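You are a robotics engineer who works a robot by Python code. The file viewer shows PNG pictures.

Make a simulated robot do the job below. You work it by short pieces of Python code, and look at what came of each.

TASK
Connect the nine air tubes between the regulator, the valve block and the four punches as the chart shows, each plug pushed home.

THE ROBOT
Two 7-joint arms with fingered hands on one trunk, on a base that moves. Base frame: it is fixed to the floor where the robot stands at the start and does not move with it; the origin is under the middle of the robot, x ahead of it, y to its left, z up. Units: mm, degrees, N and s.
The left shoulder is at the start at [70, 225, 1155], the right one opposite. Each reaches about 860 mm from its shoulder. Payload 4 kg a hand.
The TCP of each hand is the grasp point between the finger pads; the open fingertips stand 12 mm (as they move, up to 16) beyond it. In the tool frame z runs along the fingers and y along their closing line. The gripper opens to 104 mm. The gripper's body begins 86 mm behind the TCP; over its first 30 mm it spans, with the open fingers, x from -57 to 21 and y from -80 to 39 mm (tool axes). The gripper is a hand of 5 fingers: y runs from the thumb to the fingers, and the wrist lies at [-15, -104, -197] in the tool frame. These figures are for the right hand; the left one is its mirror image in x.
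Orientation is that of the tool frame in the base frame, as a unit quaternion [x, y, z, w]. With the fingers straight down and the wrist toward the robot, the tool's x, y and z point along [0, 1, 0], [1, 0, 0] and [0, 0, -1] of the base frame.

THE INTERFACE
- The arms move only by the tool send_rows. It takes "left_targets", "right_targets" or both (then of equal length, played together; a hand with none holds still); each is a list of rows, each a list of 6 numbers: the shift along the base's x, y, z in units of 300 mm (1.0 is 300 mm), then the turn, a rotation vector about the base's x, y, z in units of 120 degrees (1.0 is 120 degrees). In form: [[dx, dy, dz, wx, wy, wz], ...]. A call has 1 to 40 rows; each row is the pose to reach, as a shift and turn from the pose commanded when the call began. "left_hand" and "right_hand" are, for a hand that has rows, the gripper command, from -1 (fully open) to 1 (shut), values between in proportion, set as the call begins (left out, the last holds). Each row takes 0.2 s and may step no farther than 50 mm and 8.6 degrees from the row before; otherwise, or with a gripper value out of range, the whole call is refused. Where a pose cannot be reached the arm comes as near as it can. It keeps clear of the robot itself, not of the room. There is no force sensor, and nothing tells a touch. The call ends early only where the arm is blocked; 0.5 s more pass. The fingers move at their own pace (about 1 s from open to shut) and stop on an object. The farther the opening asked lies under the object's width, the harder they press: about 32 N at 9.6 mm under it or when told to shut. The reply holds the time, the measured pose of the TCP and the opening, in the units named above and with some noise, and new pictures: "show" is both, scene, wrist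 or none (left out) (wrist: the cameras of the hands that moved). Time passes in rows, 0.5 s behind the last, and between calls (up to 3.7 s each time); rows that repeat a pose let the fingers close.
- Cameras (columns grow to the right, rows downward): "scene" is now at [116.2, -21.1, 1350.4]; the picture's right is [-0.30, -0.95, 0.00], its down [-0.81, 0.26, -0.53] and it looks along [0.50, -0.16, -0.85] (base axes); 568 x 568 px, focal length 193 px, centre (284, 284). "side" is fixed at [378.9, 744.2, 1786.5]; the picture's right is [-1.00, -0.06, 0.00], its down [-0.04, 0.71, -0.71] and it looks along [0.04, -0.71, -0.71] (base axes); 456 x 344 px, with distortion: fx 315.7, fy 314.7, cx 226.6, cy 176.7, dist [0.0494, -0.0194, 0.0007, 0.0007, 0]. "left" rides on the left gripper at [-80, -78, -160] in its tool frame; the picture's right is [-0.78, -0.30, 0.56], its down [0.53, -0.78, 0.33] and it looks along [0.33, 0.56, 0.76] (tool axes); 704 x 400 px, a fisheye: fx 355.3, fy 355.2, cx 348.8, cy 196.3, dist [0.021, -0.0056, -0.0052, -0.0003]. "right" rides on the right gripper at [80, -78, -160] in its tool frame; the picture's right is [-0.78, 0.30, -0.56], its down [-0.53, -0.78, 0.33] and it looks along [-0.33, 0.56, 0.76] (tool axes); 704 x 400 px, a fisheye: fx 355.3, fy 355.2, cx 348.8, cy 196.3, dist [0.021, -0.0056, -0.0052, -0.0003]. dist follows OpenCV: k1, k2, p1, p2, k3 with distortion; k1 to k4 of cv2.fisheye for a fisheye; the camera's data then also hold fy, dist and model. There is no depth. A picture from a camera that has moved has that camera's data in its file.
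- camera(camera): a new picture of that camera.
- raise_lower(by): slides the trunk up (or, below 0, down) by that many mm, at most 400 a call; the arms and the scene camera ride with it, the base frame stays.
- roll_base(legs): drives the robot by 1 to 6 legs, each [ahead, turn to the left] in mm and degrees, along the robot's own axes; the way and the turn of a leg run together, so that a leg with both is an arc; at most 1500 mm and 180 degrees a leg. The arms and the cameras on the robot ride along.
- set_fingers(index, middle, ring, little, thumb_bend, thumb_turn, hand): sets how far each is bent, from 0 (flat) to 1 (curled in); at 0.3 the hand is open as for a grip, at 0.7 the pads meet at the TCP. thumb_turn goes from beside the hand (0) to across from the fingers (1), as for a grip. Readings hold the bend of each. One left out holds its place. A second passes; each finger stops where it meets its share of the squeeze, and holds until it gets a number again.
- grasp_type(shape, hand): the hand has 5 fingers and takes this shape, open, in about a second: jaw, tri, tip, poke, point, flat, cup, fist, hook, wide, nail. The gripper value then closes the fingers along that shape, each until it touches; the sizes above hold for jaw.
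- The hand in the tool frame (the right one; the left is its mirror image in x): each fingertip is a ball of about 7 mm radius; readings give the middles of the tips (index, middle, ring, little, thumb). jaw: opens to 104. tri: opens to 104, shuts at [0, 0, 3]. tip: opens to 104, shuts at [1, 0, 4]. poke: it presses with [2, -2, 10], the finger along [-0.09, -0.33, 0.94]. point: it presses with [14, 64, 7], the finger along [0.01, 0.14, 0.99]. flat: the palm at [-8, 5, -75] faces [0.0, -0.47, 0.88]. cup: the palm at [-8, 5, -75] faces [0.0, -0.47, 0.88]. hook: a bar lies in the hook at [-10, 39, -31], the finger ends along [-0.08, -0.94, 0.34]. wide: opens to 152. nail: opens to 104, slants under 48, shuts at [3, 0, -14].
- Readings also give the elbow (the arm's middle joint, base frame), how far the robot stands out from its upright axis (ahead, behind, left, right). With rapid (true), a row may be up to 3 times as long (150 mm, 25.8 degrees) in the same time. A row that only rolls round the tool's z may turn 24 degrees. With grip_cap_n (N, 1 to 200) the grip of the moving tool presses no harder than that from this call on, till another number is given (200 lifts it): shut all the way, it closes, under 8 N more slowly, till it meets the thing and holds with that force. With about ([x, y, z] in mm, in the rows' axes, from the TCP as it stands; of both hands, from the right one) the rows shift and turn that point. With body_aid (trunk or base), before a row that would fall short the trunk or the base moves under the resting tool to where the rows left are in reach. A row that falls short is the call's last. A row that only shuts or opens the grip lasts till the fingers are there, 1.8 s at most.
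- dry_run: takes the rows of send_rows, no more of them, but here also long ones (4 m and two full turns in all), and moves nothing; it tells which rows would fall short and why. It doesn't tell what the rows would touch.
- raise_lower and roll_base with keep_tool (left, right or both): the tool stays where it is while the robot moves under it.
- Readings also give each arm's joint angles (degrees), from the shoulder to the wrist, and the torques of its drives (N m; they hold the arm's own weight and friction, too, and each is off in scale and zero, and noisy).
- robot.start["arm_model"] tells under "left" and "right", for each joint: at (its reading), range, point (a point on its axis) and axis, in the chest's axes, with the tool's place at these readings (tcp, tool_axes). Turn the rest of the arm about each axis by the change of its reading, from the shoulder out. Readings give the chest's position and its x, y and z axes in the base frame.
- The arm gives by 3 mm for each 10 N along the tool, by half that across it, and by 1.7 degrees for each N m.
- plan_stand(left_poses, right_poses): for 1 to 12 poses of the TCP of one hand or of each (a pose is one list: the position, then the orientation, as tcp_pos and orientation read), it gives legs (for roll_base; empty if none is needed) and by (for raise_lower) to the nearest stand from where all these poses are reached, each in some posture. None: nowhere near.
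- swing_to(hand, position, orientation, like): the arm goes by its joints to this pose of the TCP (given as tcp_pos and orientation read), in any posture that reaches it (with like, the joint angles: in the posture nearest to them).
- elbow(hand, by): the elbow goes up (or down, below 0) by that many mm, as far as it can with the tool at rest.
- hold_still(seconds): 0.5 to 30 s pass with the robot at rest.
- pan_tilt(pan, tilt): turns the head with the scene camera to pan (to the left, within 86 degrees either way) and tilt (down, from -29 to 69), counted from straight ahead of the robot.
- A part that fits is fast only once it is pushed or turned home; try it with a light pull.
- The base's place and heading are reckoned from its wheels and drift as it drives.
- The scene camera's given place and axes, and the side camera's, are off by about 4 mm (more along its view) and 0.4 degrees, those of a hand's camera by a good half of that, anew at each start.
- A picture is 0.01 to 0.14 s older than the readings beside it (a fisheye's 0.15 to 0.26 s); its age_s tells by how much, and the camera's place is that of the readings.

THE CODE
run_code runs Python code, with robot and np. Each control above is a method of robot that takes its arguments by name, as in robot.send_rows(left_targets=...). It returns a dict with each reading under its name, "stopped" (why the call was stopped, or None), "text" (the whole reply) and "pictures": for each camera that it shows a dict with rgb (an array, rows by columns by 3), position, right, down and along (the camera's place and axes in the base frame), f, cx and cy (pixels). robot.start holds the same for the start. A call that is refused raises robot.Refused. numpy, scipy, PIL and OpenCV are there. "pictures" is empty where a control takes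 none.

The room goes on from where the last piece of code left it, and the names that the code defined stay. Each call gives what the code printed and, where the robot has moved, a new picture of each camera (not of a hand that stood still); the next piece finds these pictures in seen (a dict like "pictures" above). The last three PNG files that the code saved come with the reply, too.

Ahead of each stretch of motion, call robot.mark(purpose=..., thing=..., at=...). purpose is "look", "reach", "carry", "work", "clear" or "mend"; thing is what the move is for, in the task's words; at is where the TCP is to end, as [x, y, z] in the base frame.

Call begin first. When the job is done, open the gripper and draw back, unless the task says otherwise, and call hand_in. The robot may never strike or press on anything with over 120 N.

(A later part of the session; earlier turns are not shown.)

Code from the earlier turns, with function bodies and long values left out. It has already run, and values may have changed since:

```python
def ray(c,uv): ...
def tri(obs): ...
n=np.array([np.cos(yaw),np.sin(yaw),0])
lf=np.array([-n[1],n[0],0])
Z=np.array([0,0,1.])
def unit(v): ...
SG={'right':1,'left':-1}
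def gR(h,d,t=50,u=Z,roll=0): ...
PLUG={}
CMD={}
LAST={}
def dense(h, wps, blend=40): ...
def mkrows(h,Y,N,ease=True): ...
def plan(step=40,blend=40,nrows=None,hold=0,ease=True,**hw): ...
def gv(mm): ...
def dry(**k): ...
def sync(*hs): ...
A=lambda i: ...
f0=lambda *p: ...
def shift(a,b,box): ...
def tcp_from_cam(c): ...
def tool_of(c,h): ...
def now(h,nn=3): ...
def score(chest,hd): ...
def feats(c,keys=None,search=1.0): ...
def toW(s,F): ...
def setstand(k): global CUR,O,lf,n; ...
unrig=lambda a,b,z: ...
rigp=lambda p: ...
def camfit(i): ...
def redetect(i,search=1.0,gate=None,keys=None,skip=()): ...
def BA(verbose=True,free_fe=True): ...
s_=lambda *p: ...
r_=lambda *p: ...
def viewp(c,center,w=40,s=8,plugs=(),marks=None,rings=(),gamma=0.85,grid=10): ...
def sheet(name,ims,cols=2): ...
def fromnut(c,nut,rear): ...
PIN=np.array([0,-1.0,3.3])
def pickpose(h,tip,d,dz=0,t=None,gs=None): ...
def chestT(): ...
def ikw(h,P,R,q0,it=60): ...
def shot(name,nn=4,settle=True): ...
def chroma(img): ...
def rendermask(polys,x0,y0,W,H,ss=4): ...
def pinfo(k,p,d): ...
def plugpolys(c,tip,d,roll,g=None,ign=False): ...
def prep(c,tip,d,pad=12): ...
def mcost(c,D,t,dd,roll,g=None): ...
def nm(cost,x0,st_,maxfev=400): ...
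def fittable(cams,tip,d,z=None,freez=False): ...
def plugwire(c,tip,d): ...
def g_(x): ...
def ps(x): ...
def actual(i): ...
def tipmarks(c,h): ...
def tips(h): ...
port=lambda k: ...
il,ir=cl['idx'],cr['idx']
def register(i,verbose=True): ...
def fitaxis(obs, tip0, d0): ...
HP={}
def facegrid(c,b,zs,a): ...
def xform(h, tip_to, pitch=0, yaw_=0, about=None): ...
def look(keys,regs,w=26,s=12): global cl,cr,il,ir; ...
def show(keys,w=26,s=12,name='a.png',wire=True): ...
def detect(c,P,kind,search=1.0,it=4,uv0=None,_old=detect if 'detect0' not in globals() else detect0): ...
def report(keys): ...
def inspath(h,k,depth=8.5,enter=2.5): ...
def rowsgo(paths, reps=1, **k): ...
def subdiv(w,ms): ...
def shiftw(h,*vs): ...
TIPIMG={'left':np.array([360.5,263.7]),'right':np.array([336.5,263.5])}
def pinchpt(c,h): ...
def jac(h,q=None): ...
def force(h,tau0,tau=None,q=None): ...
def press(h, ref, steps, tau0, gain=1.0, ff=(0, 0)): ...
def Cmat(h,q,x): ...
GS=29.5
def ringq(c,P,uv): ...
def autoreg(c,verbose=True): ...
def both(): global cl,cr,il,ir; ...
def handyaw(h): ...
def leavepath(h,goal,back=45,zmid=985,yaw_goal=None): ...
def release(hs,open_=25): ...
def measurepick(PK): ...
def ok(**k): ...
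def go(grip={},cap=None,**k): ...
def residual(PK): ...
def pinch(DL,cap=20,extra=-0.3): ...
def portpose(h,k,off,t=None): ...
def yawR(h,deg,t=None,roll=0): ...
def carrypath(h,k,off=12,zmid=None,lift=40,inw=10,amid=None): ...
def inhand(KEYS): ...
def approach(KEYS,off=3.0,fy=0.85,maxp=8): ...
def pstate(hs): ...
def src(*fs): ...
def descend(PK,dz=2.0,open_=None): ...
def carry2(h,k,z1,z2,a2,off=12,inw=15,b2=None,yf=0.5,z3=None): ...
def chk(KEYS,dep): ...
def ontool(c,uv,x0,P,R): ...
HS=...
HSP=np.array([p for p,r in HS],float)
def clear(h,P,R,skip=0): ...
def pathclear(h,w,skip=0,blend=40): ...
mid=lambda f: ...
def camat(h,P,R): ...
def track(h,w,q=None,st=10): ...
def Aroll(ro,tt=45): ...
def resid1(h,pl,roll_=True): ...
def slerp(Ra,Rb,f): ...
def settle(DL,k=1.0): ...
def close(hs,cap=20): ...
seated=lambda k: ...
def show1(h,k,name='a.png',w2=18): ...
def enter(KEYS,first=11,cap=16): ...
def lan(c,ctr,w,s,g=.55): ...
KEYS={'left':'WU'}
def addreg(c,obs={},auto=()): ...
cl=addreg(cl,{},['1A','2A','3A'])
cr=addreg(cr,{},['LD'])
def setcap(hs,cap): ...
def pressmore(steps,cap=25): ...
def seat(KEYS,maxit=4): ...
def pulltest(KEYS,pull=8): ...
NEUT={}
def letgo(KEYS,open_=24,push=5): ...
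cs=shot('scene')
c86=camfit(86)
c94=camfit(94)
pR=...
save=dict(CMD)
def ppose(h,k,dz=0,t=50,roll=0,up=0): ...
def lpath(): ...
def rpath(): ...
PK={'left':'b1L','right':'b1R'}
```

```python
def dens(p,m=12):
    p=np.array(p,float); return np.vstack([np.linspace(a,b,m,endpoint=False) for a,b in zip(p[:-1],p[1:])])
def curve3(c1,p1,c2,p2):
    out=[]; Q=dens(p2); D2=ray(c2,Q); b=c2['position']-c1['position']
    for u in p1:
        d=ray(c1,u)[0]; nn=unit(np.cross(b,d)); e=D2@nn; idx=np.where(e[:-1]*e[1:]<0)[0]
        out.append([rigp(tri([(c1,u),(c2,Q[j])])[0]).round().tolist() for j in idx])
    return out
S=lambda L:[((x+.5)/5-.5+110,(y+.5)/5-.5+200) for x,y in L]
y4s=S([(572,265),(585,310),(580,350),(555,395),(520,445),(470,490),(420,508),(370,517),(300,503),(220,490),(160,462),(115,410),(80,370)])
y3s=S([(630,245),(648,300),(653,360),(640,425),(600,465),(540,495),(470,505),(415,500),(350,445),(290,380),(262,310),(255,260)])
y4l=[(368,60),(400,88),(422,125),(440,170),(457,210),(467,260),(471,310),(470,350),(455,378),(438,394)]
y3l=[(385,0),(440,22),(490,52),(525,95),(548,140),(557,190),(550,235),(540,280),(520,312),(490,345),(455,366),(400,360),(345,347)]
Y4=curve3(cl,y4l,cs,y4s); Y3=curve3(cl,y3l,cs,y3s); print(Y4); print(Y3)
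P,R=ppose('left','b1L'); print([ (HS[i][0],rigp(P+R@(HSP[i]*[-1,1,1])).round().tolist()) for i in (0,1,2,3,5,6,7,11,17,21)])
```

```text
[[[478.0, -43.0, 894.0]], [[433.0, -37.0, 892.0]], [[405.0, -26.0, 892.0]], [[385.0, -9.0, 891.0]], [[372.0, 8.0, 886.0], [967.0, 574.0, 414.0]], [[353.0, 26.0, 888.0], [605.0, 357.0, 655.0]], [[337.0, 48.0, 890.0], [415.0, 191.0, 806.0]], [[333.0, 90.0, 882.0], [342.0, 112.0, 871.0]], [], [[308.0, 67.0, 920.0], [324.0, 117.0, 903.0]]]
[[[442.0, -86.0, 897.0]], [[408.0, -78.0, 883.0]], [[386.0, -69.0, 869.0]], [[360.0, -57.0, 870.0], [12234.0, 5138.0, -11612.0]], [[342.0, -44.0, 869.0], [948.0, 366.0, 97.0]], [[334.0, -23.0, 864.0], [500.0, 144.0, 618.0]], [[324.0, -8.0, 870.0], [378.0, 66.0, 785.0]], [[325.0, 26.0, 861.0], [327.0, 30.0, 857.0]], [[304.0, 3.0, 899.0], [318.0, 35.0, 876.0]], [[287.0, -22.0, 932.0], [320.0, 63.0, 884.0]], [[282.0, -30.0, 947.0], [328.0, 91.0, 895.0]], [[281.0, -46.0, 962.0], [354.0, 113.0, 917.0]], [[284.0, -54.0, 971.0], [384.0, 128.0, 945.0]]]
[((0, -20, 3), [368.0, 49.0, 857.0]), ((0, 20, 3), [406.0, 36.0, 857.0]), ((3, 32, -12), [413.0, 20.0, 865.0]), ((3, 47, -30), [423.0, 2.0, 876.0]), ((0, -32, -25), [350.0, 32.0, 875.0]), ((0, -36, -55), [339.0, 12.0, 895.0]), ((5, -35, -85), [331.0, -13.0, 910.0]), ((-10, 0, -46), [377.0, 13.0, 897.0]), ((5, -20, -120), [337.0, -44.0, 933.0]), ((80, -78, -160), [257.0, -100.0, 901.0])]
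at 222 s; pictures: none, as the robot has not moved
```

```python
PLUG['b1R']=fitaxis([(cr,45,(260,240.5),.8),(cr,24.7,(268.3,255.5),.7),(cr,8.5,(274.7,265.3),.8),(c86,45,(320,170),1.2),(c86,24.7,(310,185),1.2),(c86,8.5,(303,196.5),1.4),(cs,45,(330,255.8),.8),(cs,8.5,(337,258),.8)],*PLUG['b1R']); pinfo('b1R',*PLUG['b1R'])
def resid(PK,tgt=1.2):
    C=both(); out={}; ims=[]
    for h,k in PK.items():
        c=C[h]; p,d=PLUG[k]; R=CMD[h][1]; e=unit(R[:,1]-(R[:,1]@d)*d); u=np.cross(d,e); u*=np.sign(u[2]); D=prep(c,p,d,7)
        for rnd in range(2):
            def ps(x): dd=unit(d+x[2]/40*u); return p-GS*d+x[0]*e+x[1]*u+GS*dd,dd
            o=min([nm(lambda x:mcost(c,D,*ps(x),x[3]/5)+2*x[2]**2,np.array([0,0,0,r0]),1.5,200) for r0 in (0,2.6)],key=lambda o:o.fun); t,dd=ps(o.x); D=prep(c,t,dd,4)
        dl=t-GS*dd-pinchpt(c,h); print(h,'plug moved',o.x[:3].round(1),'to go: along',round(dl@dd,1),'y',round(dl@e,1),'up',round(dl@u,1))
        out[h]=dl+tgt*u; PLUG[k]=(t,dd); ims.append(viewp(c,t-25*dd,42,7,[(t,dd)],[TIPIMG[h]],gamma=.7))
    sheet('a.png',ims); return out
CMD['left']=actual(il); CMD['right']=actual(ir)
GL=ppose('left','b1L',up=1.0); GR=ppose('right','b1R',roll=-5,up=1.0)
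go(step=16,left=[(GL[0]+35*Z+5*lf+3*n,GL[1]),(GL[0]+15*Z+2*lf,GL[1]),GL],right=[(GR[0]+22*Z,GR[1]),GR])
DL=resid(PK)
```

```text
res [ 0.2  0.6  0.5 -0.1 -0.1  0.3 -0.4 -0.9 -0.1 -0.5 -0.2 -0.3 -0.5 -0.4 -0.3 -0. ]
b1R [ 315.9 -451.6  852.8] yaw -110.5 pitch -28.0
left tcp [388.  -20.4 863.8] gap 26.4 q [  72.   12. -115.   93.   22. -101.   67.] el [ 278.  172. 1145.] err(rig) [ 2.3 -1.   3.5] rot [-0.4 -0.2  0.2]
right tcp [ 254.5 -470.1  870.9] gap 27.2 q [ 43.  55. -63. 106.  24. -83.  54.] el [ -71. -519. 1108.] err(rig) [-0.1  1.4  0.4] rot [ 0.1 -0.1  0.3]
t 224.0 base [-155.3, 2.7, -14.4] chest [-157.0, 1.8, 1251.9]
190 left [ 1.18  0.37  0.28  0.09 -0.15  0.  ] {'OUT': [-0.0, 0.0], '1A': [0.0, -0.0], '2A': [0.1, 0.0]}
191 right no ports
left plug moved [-0.1  0.3 -0.1] to go: along -0.9 y -1.8 up -3.9
right plug moved [ 1.3 -0.6  0.6] to go: along 0.4 y -0.5 up -0.9
at 224 s; pictures: scene, right, left, side, a.png
```

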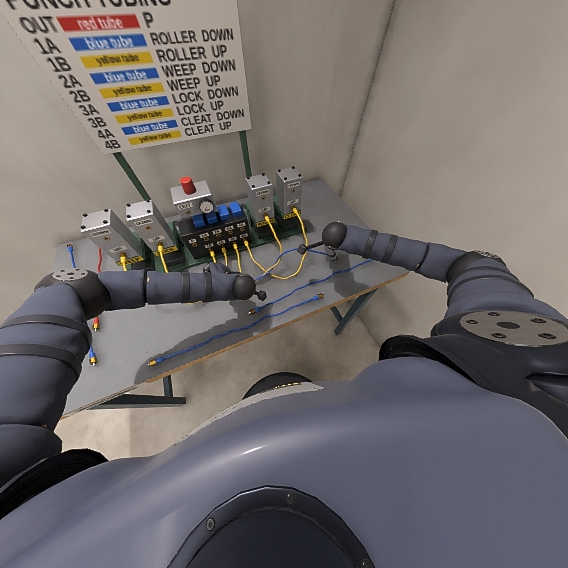

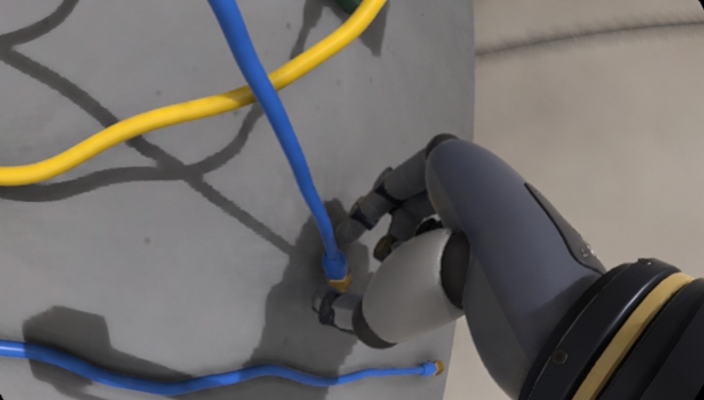

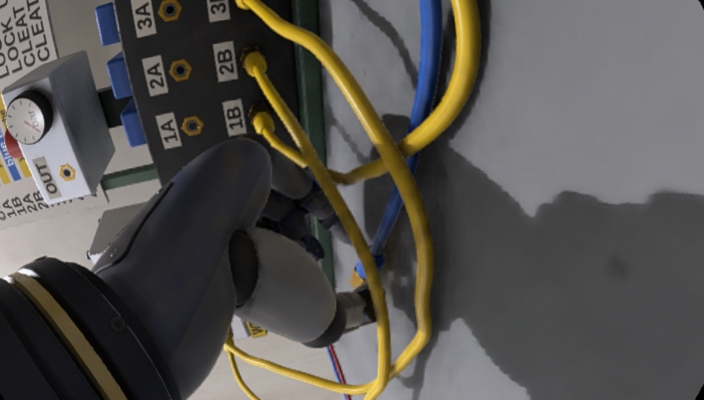

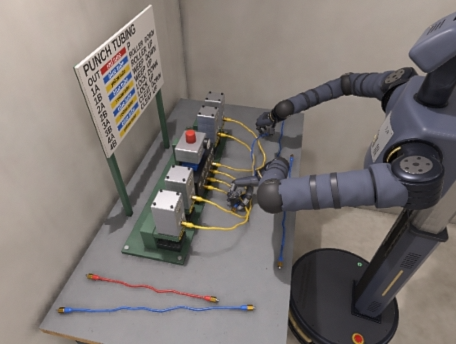

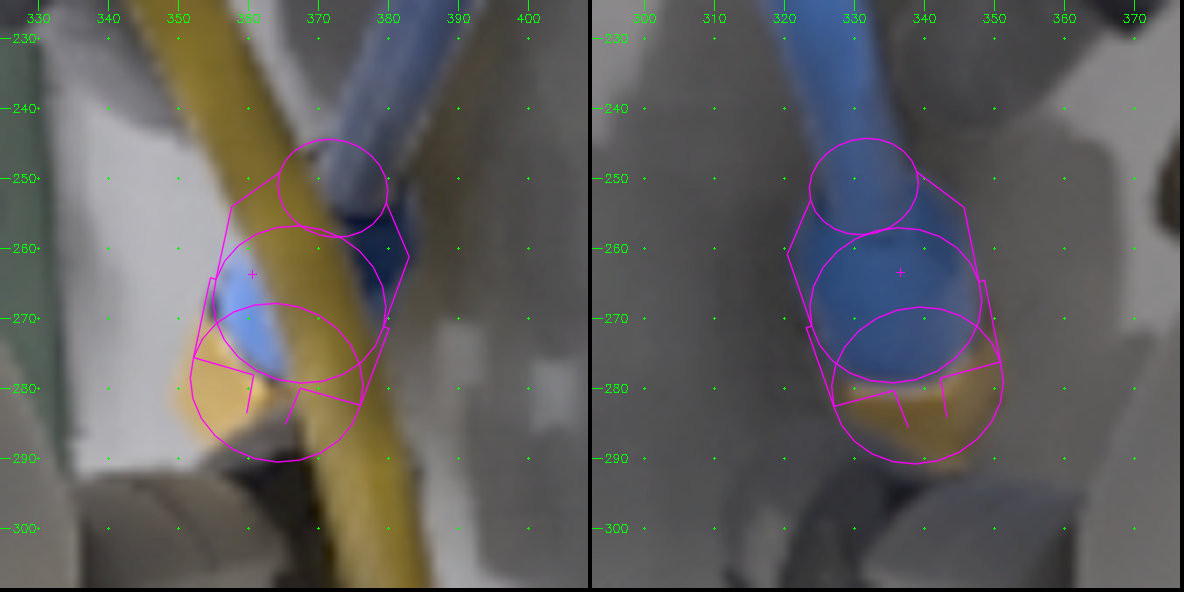

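```python
settle({'left':DL['left']-0.8*Z})
D2=resid({'left':'b1L'})
if abs(D2['left'][2])<1.3: close(['left','right'],cap=14); print(LAST['left_bend'],LAST['right_bend'])
```

```text
left tcp [387.9 -19.5 860.3] gap 25.2 q [  72.   12. -115.   92.   21. -101.   67.] el [ 279.  172. 1143.] err(rig) [4.1 0.2 3.5] rot [-0.4 -0.2  0.2]
t 224.6 base [-155.3, 2.7, -14.4] chest [-157.0, 1.7, 1251.9]
192 left [-0.26 -0.09  0.63 -0.02 -0.06 -0.02] {'OUT': [0.1, -0.1], '1A': [-0.1, -0.1], '2A': [-0.0, 0.1]}
193 right no ports
left plug moved [-2.  -0.4  0. ] to go: along -0.5 y -1.9 up 0.1
left tcp [385.4 -20.3 860.2] gap 4.3 q [  72.   12. -115.   92.   21. -101.   67.] el [ 279.  172. 1143.] err(rig) [ 1.7 -1.   3.4] rot [-0.2 -0.2  0.1]
right tcp [ 254.2 -470.4  871.3] gap 9.0 q [ 43.  55. -63. 106.  24. -83.  54.] el [ -71. -519. 1108.] err(rig) [-0.3  1.1  0.8] rot [ 0.3 -0.1  0.3]
t 226.5 base [-155.3, 2.7, -14.4] chest [-157.4, 1.7, 1251.9]
left [[-0.5, 11.0, 4.5], [-0.4, -12.9, 3.3]] [-0.8 24.1  2.2]
right [[1.4, 10.6, 4.5], [0.5, -11.8, 2.7]] [ 1.1 21.2  1. ]
[0.65, 0.96, 0.98, 0.99, 0.67, 1.0] [0.67, 0.99, 1.0, 1.0, 0.66, 1.0]
at 226 s; pictures: scene, right, left, side, a.png
```

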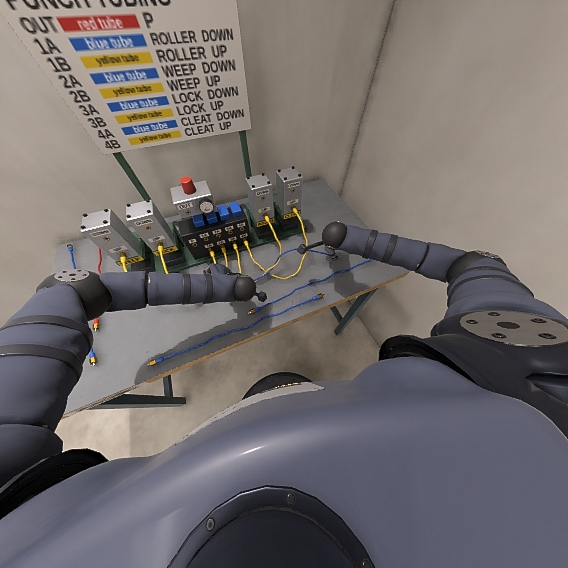

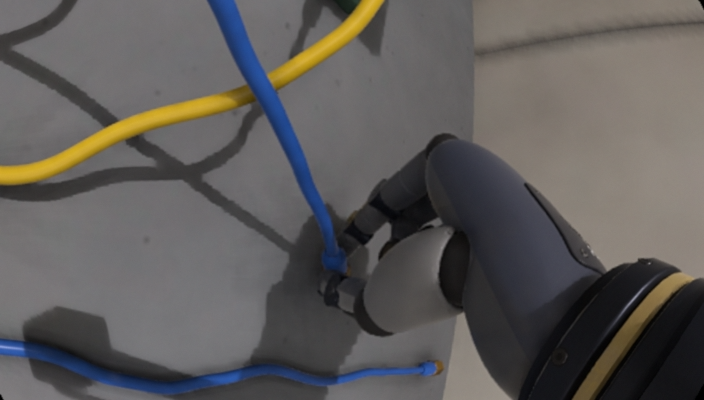

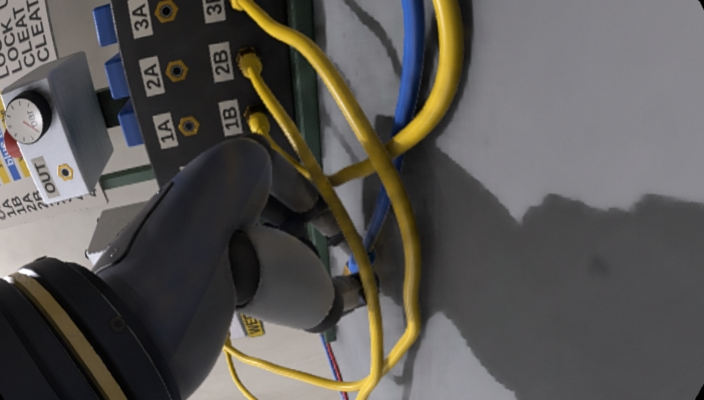

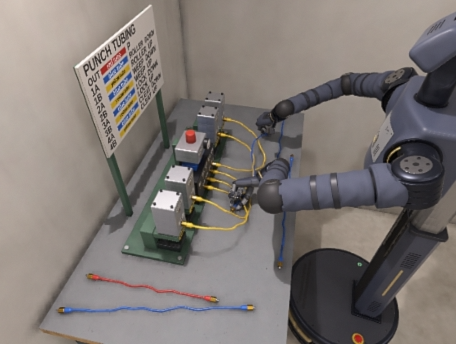

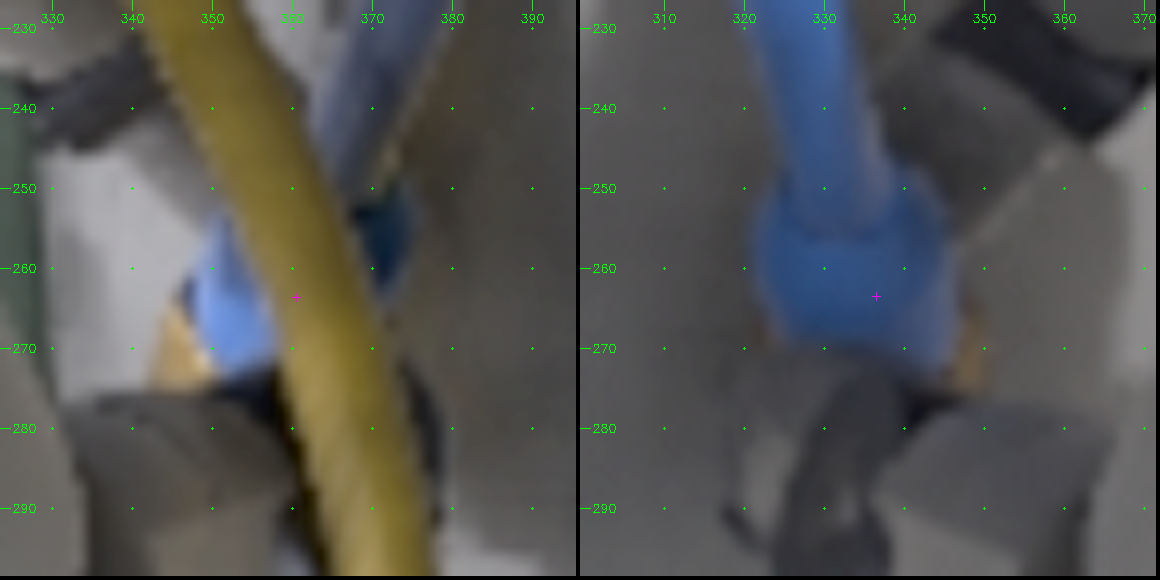

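```python
KEYS={'left':'1A','right':'RD'}
PeL,ReL=portpose('left','1A',12); PeR,ReR=portpose('right','RD',12)
robot.mark(purpose='carry',thing='blue tube to 1A and ROLLER DOWN',at=PeL.round().tolist())
PL,RL=CMD['left']; PR,RR=CMD['right']
wl=[(PL+42*Z+8*n+4*lf,RL)]; wr=[(PR+55*Z+12*lf,slerp(RR,yawR('right',-95,48),.35))]
go(step=14,left=wl,right=wr,grip={'left':gv(2),'right':gv(4)},cap=14)
both(); print(LAST['left_fingertips'][::4],LAST['right_fingertips'][::4],LAST['left_bend'],LAST['right_bend'])
sheet('a.png',[viewp(c,TIPIMG[h],36,8,marks=[TIPIMG[h]],gamma=.7) for h,c in (('left',cl),('right',cr))])
```

```text
left tcp [392.2 -17.4 901. ] gap 2.2 q [  76.   14. -113.   97.   24. -102.   65.] el [ 282.  184. 1169.] err(rig) [-0.  -1.1  2.2] rot [-0.3 -0.1  0.2]
right tcp [ 257.4 -460.   926. ] gap 9.5 q [ 49.  54. -66. 112.  20. -94.  49.] el [ -50. -523. 1120.] err(rig) [ 1.2 -0.2  0.5] rot [-0.  -0.3  0.2]
t 228.4 base [-155.3, 2.7, -14.4] chest [-156.3, 1.5, 1253.9]
196 left [ 0.25 -0.8  -0.27 -0.16 -0.03  0.  ] {'OUT': [0.0, 0.1], '1A': [-0.1, -0.1], '2A': [0.1, -0.1]}
197 right no ports
[[-1.9, 9.1, 4.8], [0.6, -12.0, 3.1]] [[1.4, 10.6, 4.5], [-0.2, -12.4, 1.8]] [0.66, 1.0, 1.0, 1.0, 0.67, 1.0] [0.67, 1.0, 1.0, 1.0, 0.66, 1.0]
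at 228 s; pictures: scene, right, left, side, a.png
```

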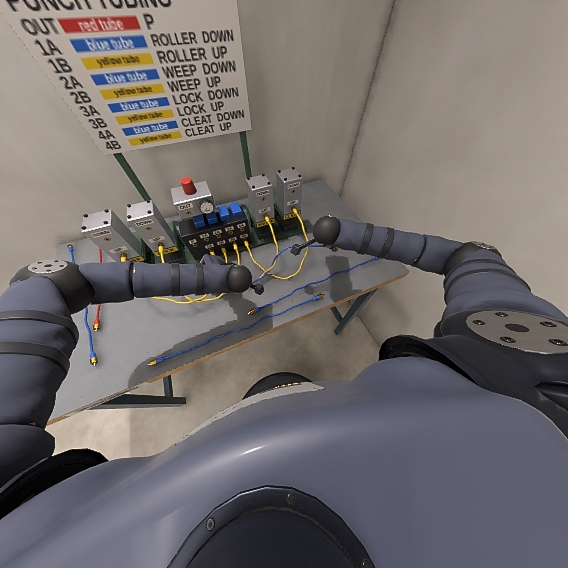

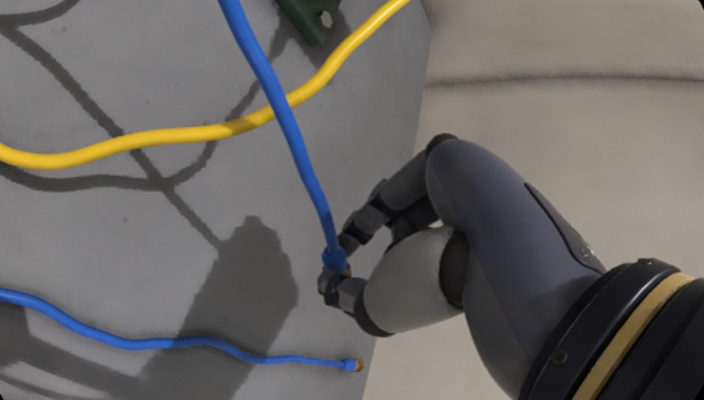

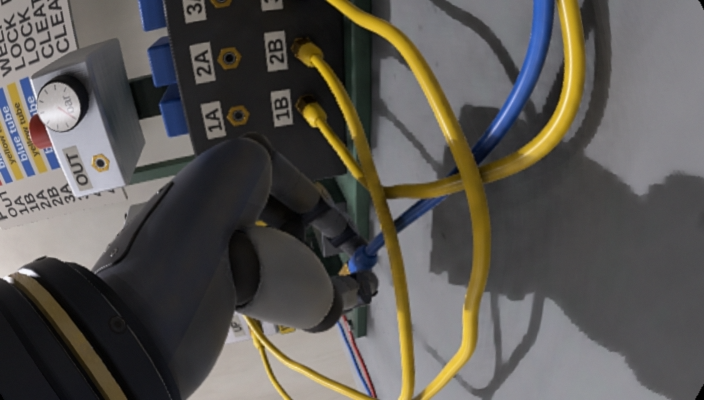

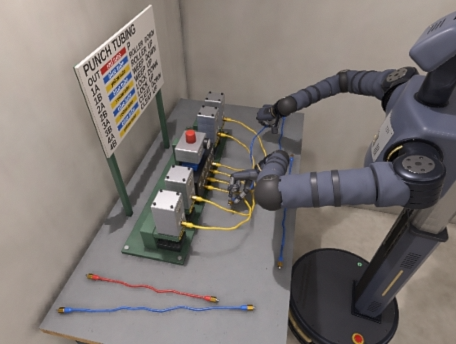

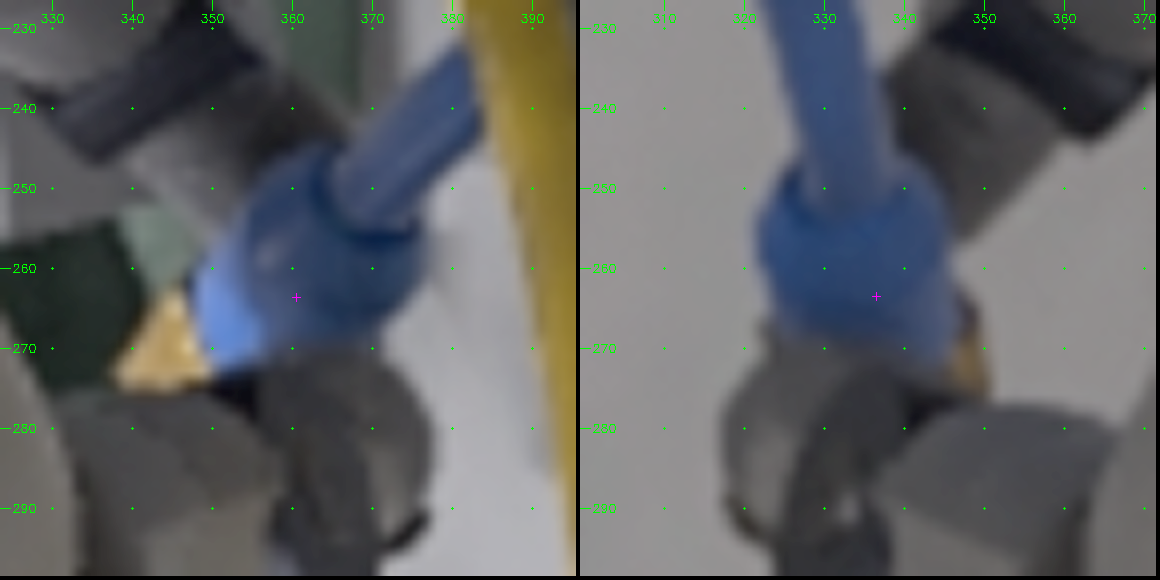

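```python
wl=[(unrig(425,35,935),yawR('left',38,47)),(PeL-24*n+2*Z+3*lf,ReL),(PeL-3*n-3*Z,ReL)]
wr=[(unrig(365,-335,1015),yawR('right',-48,45)),(PeR-36*n+4*Z,ReR),(PeR,ReR)]
print(pathclear('left',wl),pathclear('right',wr),ok(step=26,left=wl,right=wr))
go(step=26,left=wl,right=wr,cap=16)
print(LAST['left_fingertips'][::4],LAST['right_fingertips'][::4]); inhand(KEYS)
```

```text
((38.8, 'valve', (0, -20, 3)), 0.98) ((35.4, 'ROLL', (0, -20, 3)), 0.99) (True, 'every row is in reach')
left tcp [464.5 -75.5 949.2] gap 3.3 q [  96.   34. -126.   99.   13.  -17.   32.] el [ 286.  295. 1274.] err(rig) [ 2.  -1.1  2.6] rot [-0.5  0.4  0.2]
right tcp [ 433.7 -293.2 1048.8] gap 8.9 q [ 75.  48. -78.  94.  92. -38. -72.] el [  15. -516. 1198.] err(rig) [ 2.4  1.7 -0.8] rot [-0.1  0.1  0.2]
t 234.1 base [-155.3, 2.7, -14.4] chest [-156.7, 1.7, 1253.5]
[[-1.1, 9.0, 4.5], [2.7, -13.1, 3.2]] [[1.4, 10.6, 4.5], [-0.1, -13.5, 3.4]]
198 left [ 0.75  0.06  0.3   0.   -0.27 -0.23] {'P': [-0.0, -0.0], 'RD': [0.0, -0.1], '4A': [0.1, 0.1]}
199 right [-0.19  0.14 -0.39 -0.02  0.03  0.04] {'OUT': [0.1, -0.1], '2A': [-0.1, -0.1], '3A': [0.0, 0.2]}
left 1A tip-port [-12.8  -0.2  -4.7] yaw -0.0 pitch 1.0 pinch-axis [-30.8  -0.2  -5. ]
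right RD tip-port [-8.9  2.3 -3.8] yaw -0.0 pitch 1.0 pinch-axis [-26.9   2.3  -4.1]
at 234 s; pictures: scene, right, left, side, a.png
```

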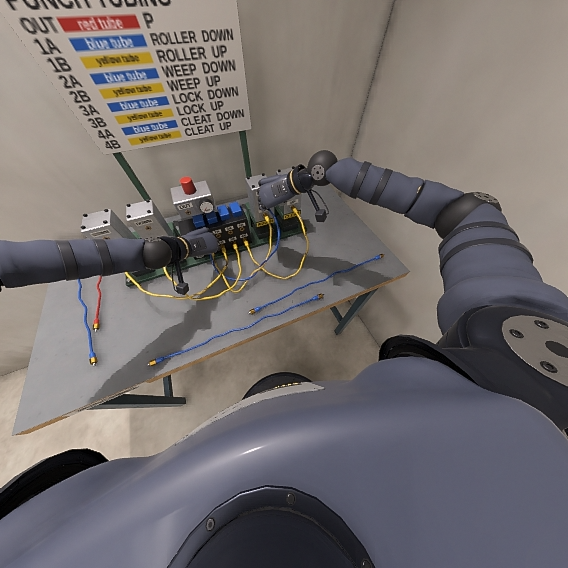

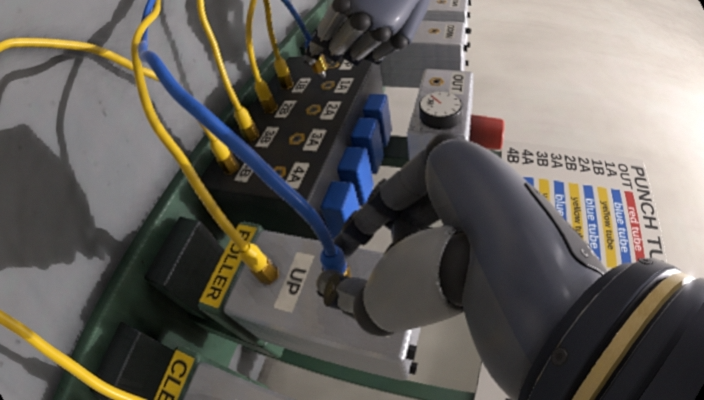

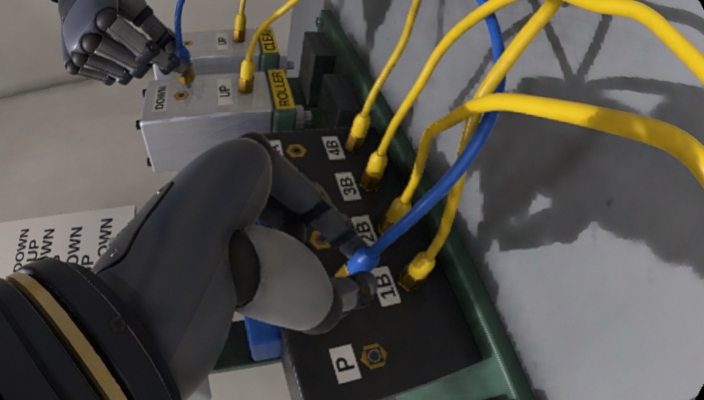

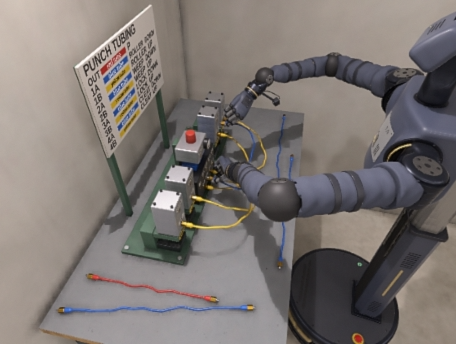

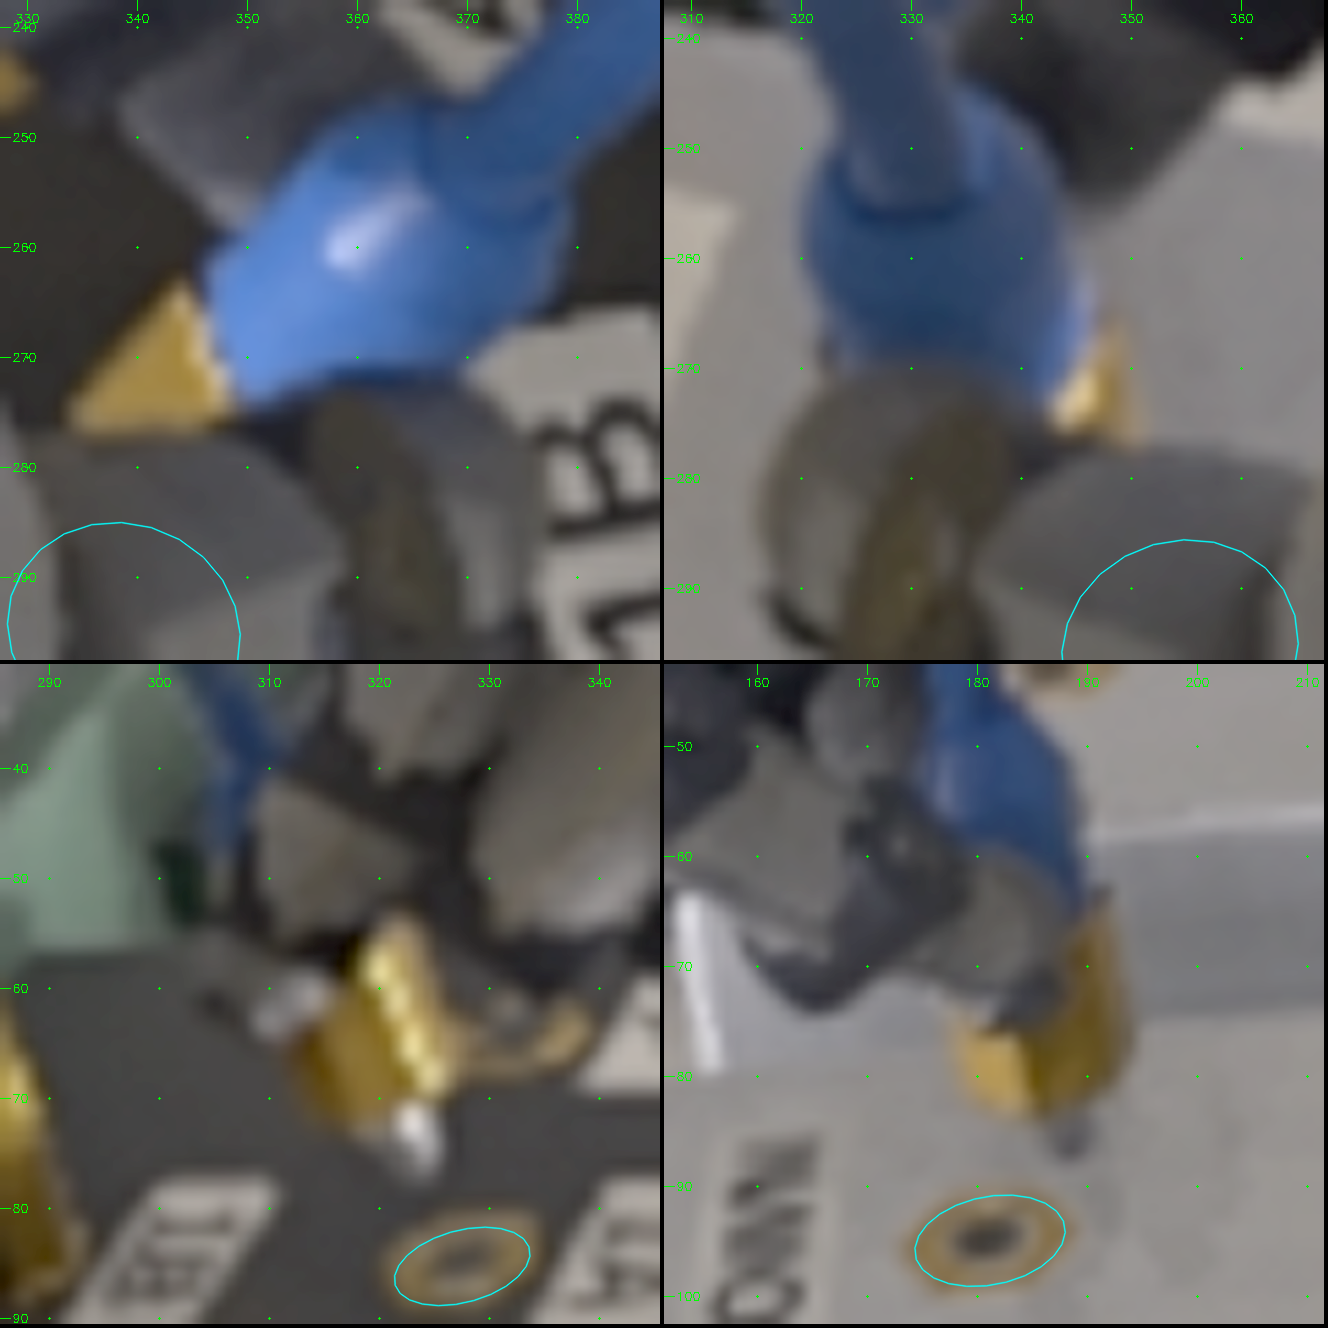

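```python
HP['left']=fitaxis([(cl,45,(372.5,250.3),1),(cl,24.7,(355.5,266.5),1.1),(cl,8.5,(343,279),2),(cr,0,(323.8,76.3),.4),(cr,8.5,(320.5,69.3),.7),(cr,45,(306.5,35.5),1.3)],*HP['left'])
HP['right']=fitaxis([(cr,45,(329,249),1),(cr,24.7,(335,267.5),1.2),(cl,0,(188.3,86),.4),(cl,8.5,(186.3,78.5),.7),(cl,45,(179,47),1.2)],*HP['right'])
report(KEYS); show(KEYS)
```

```text
res [-0.   0.4  0.9 -0.8  1.2 -1.6  0.2 -0.5  0.9 -0.1  1.6  2.4]
res [ 0.5  0.2 -0.5 -0.2 -0.3 -0.3  0.4  0.6  0.6 -0.3]
left 1A tip-port [-14.7  -3.7   0.7] yaw -6.3 pitch 10.5 pinch-axis [-32.3  -1.8  -2.6]
right RD tip-port [-10.4   0.7  -8.2] yaw -1.5 pitch -5.1 pinch-axis [-28.4   1.2  -6.6]
at 234 s; pictures: a.png
```

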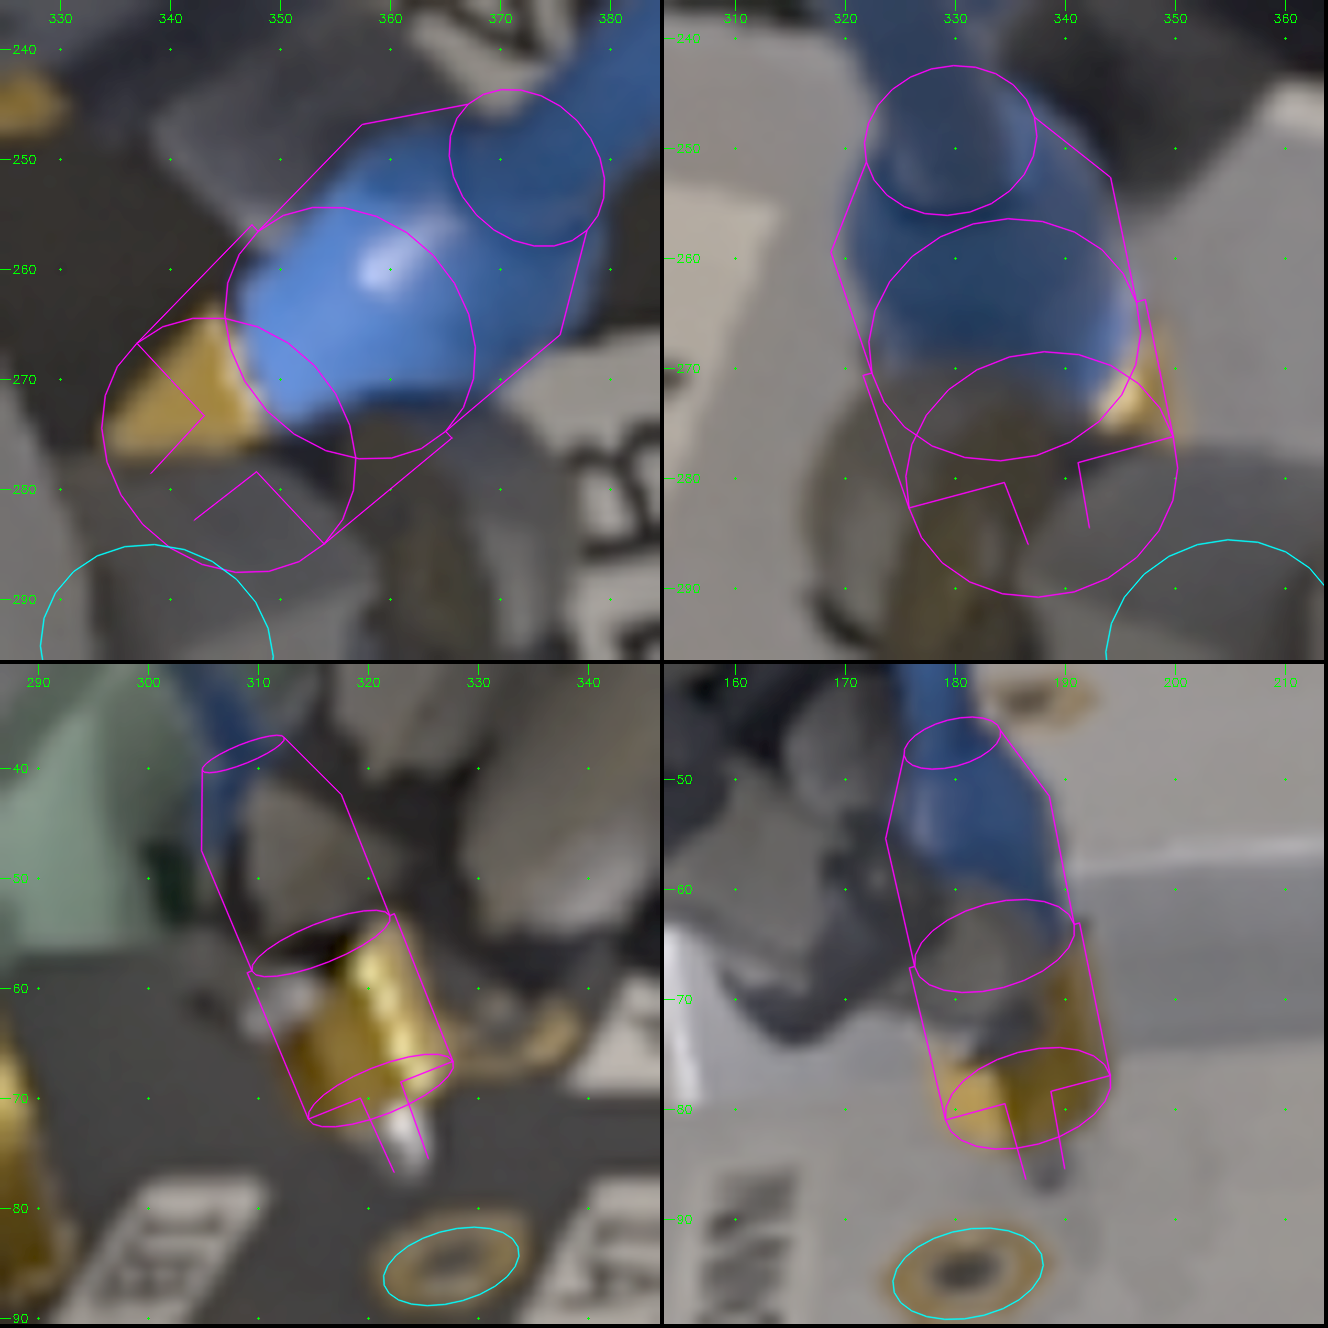

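```python
for h,k in KEYS.items():
    t,d=HP[h]; a,_=xform(h,port(k)+11*n,np.clip(np.degrees(np.arcsin(d[2])),-10,10),-.85*np.degrees(np.arctan2(d@lf,d@n))); print(h,clear(h,*a,2))
robot.mark(purpose='work',thing='blue plugs into 1A and ROLLER DOWN',at=portpose('left','1A',-8.5)[0].round().tolist())
approach(KEYS,off=3.5,maxp=10)
```

```text
left (4.0, 'gauge', (-45, 25, -85))
right (26.2, 'ROLL', (3, 32, -12))
left tcp [473.7 -76.6 955. ] gap 1.2 q [ 106.   26. -137.   94.   30.  -10.   37.] el [ 287.  258. 1320.] err(rig) [ 0.5 -1.4  3.4] rot [-0.5  0.1  0.3]
right tcp [ 438.9 -296.4 1056.5] gap 8.9 q [ 74.  49. -77.  95.  92. -35. -76.] el [  10. -519. 1194.] err(rig) [1.6 0.9 1.7] rot [-0.2  0.2  0.4]
t 235.4 base [-155.3, 2.7, -14.4] chest [-156.5, 1.7, 1253.4]
200 left [ 0.4   0.3  -1.39  0.   -0.21 -0.58] {'P': [-0.1, 0.2], '3A': [-0.1, 0.0], '4A': [0.2, -0.2]}
201 right [-0.25  0.16 -0.08  0.1   0.09 -0.33] {'OUT': [0.1, 0.3], '2A': [-0.0, 0.1], '3A': [-0.1, -0.3]}
left 1A tip-port [-3.5  0.   0. ] yaw -0.8 pitch 0.5 pinch-axis [-21.5   0.3  -0.2]
right RD tip-port [-3.5 -0.   0. ] yaw -0.2 pitch -0.0 pinch-axis [-21.5   0.1   0. ]
at 235 s; pictures: scene, right, left, side, a.png
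```

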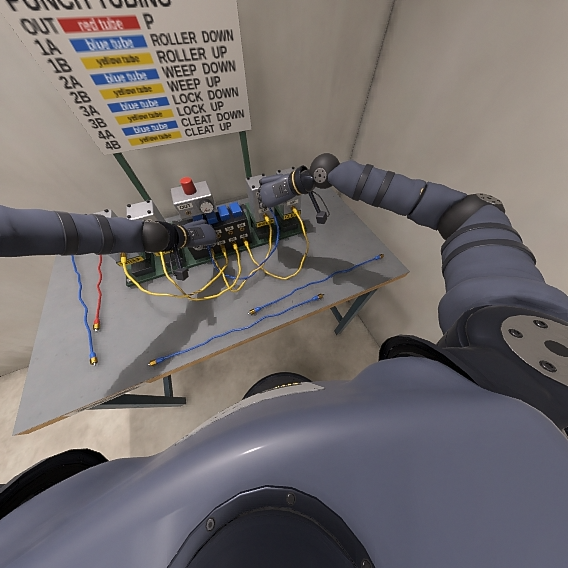

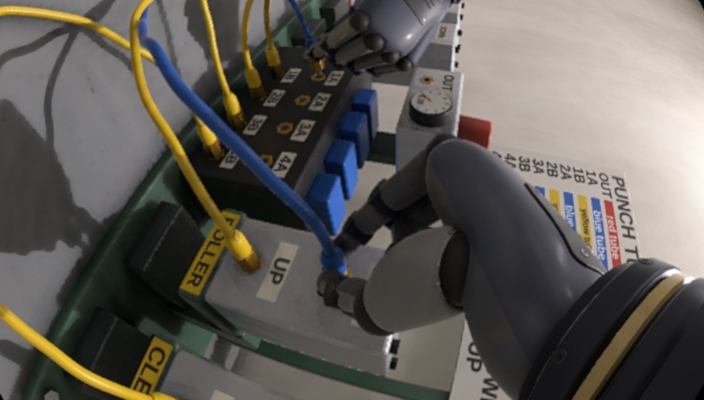

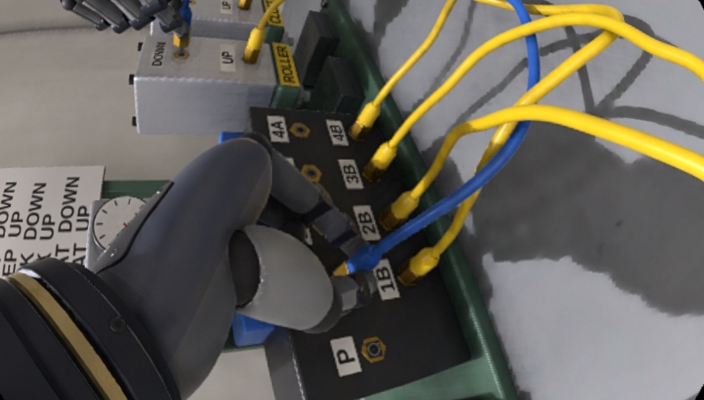

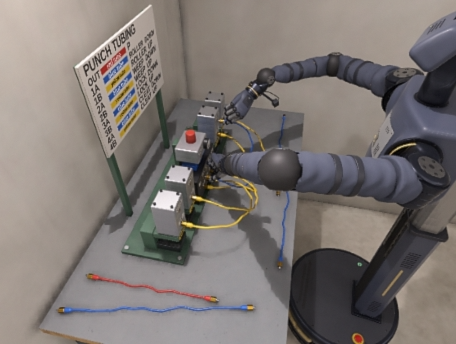

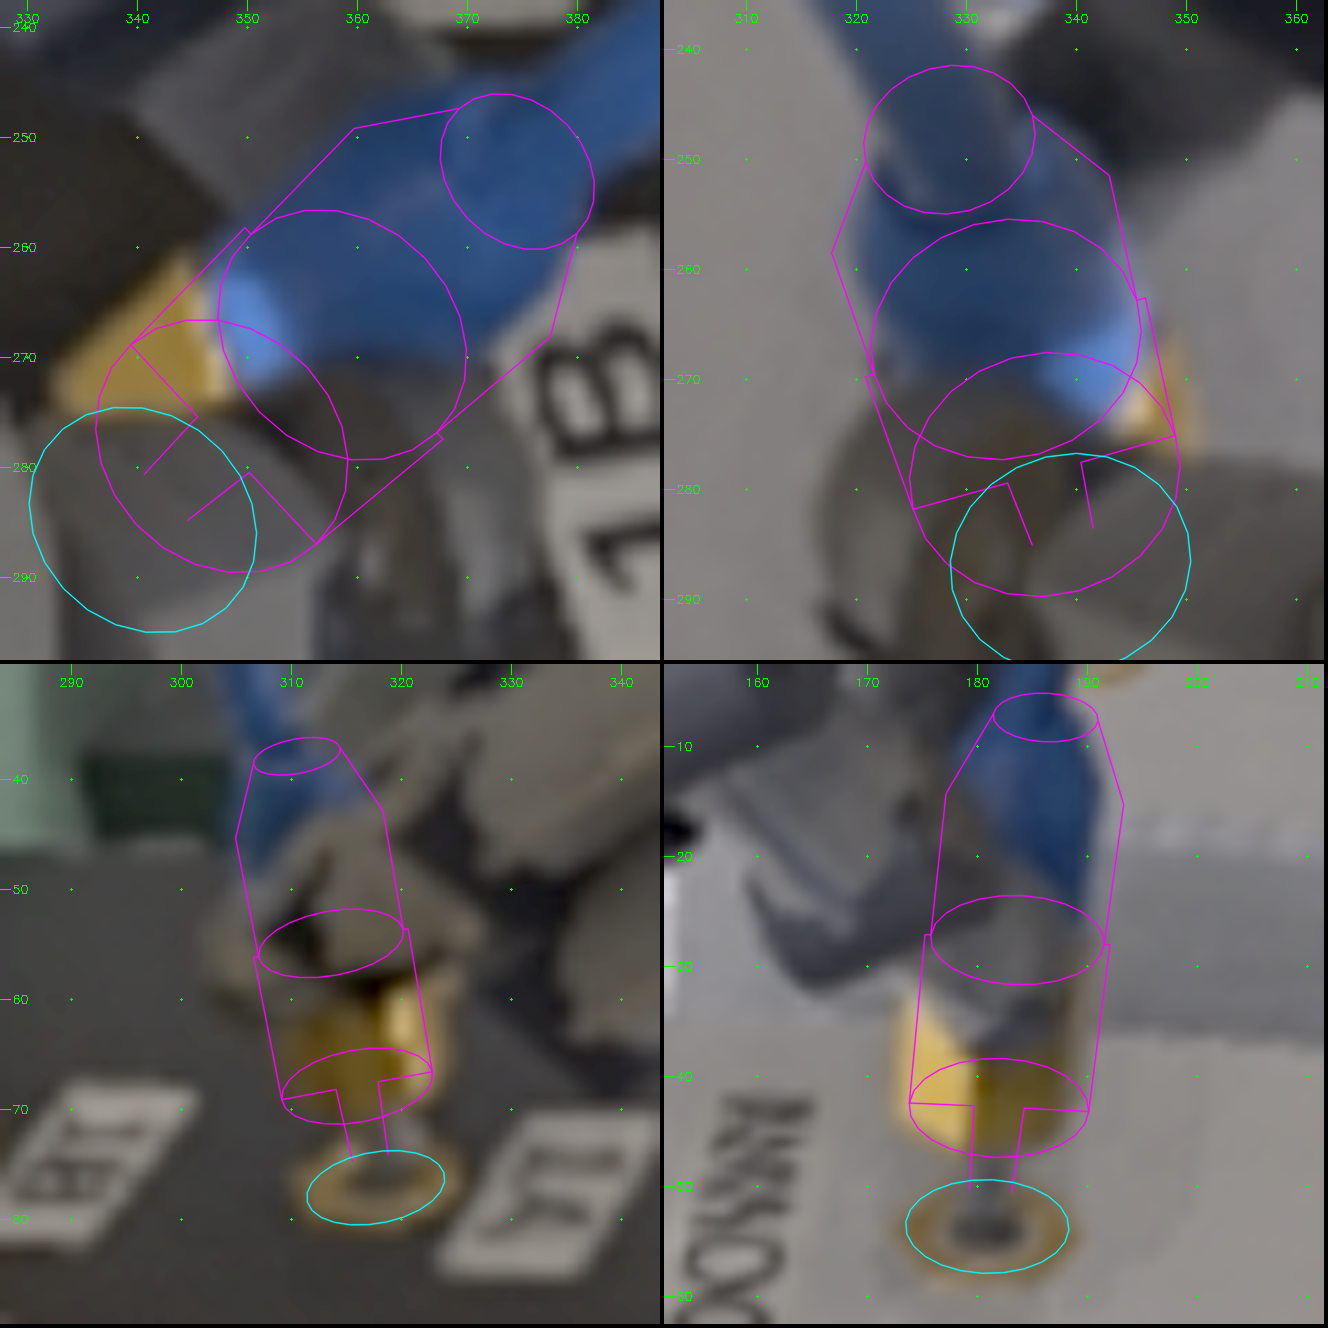

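```python
HP['left']=fitaxis([(cl,45,(375,250.5),1),(cl,24.7,(356,265),1.1),(cl,8.5,(342,275.5),2),(cr,0,(319.5,73.6),.5),(cr,8.5,(317.5,67.3),.6),(cr,45,(309,38),1.3)],*HP['left'])
HP['right']=fitaxis([(cr,45,(328,249.3),1),(cr,24.7,(335,267.5),1.2),(cl,0,(180.7,50),.5),(cl,8.5,(180.6,42.3),.6),(cl,45,(184.3,7),1.2)],*HP['right'])
report(KEYS)
for h in KEYS:
    P,R=actual({'left':il,'right':ir}[h]); t,d=HP[h]
    for f in np.array(LAST[h+'_fingertips'])[[0,4]]: x=P+R@f-t; print(h,f,'s',round(-x@d,1),'y',round(x@R[:,1],1),'up',round(SG[h]*x@np.cross(d,R[:,1]),1))
```

```text
res [ 0.1 -0.5  0.6  0.1  0.9  0.   0.2  0.8  0.6  0.   0.7 -0.7]
res [ 0.9  0.2 -0.6 -0.1 -0.8  0.   0.9 -0.   1.1 -0.2]
left 1A tip-port [-5.2 -1.3  3.6] yaw -1.2 pitch 5.0 pinch-axis [-23.1  -1.    2.1]
right RD tip-port [-3.6 -0.5  0.9] yaw 0.1 pitch 0.4 pinch-axis [-21.6  -0.5   0.8]
left [-1.1  9.   4.5] s 28.0 y 5.9 up -2.6
left [  1.3 -11.9   1.9] s 29.5 y -15.0 up 0.8
right [ 1.4 10.6  4.5] s 29.0 y 13.5 up -0.4
right [ -0.1 -13.5   3.4] s 28.2 y -10.6 up 1.4
at 235 s; pictures: none, as the robot has not moved
```

```python
def nudge(KEYS,off=1.2,maxp=0):
    w={}
    for h,k in KEYS.items():
        t,d=HP[h]; a,hp=xform(h,port(k)-off*n,np.clip(np.degrees(np.arcsin(d[2])),-maxp,maxp),0); HP[h]=hp; w[h]=subdiv([CMD[h],a],(2,))[1:]
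    rowsgo(w); both(); show(KEYS); report(KEYS)
nudge(KEYS,1.5)
```

```text
left tcp [477.5 -76.3 949.9] gap 1.2 q [ 105.   26. -137.   93.   30.  -10.   36.] el [ 289.  255. 1318.] err(rig) [ 0.5 -1.9  1.9] rot [-0.5 -0.   0.3]
right tcp [ 440.8 -296.7 1056.6] gap 8.9 q [ 74.  49. -77.  94.  92. -35. -77.] el [  11. -517. 1193.] err(rig) [1.4 0.4 2.7] rot [-0.4  0.2  0.3]
t 236.2 base [-155.3, 2.7, -14.4] chest [-156.3, 1.4, 1253.4]
202 left [-0.2   0.67 -1.04  0.07 -0.04 -0.29] {'P': [-0.1, 0.2], '3A': [0.1, -0.1], '4A': [0.0, -0.0]}
203 right [ 0.32  0.25  0.44  0.12 -0.04 -0.04] {'OUT': [-0.1, 0.1], '2A': [-0.1, 0.0], '3A': [0.2, -0.1]}
left 1A tip-port [-1.5  0.   0. ] yaw -1.2 pitch 5.0 pinch-axis [-19.4   0.4  -1.6]
right RD tip-port [-1.5 -0.   0. ] yaw 0.1 pitch 0.4 pinch-axis [-19.5  -0.   -0.1]
at 237 s; pictures: scene, left, side, a.png
```

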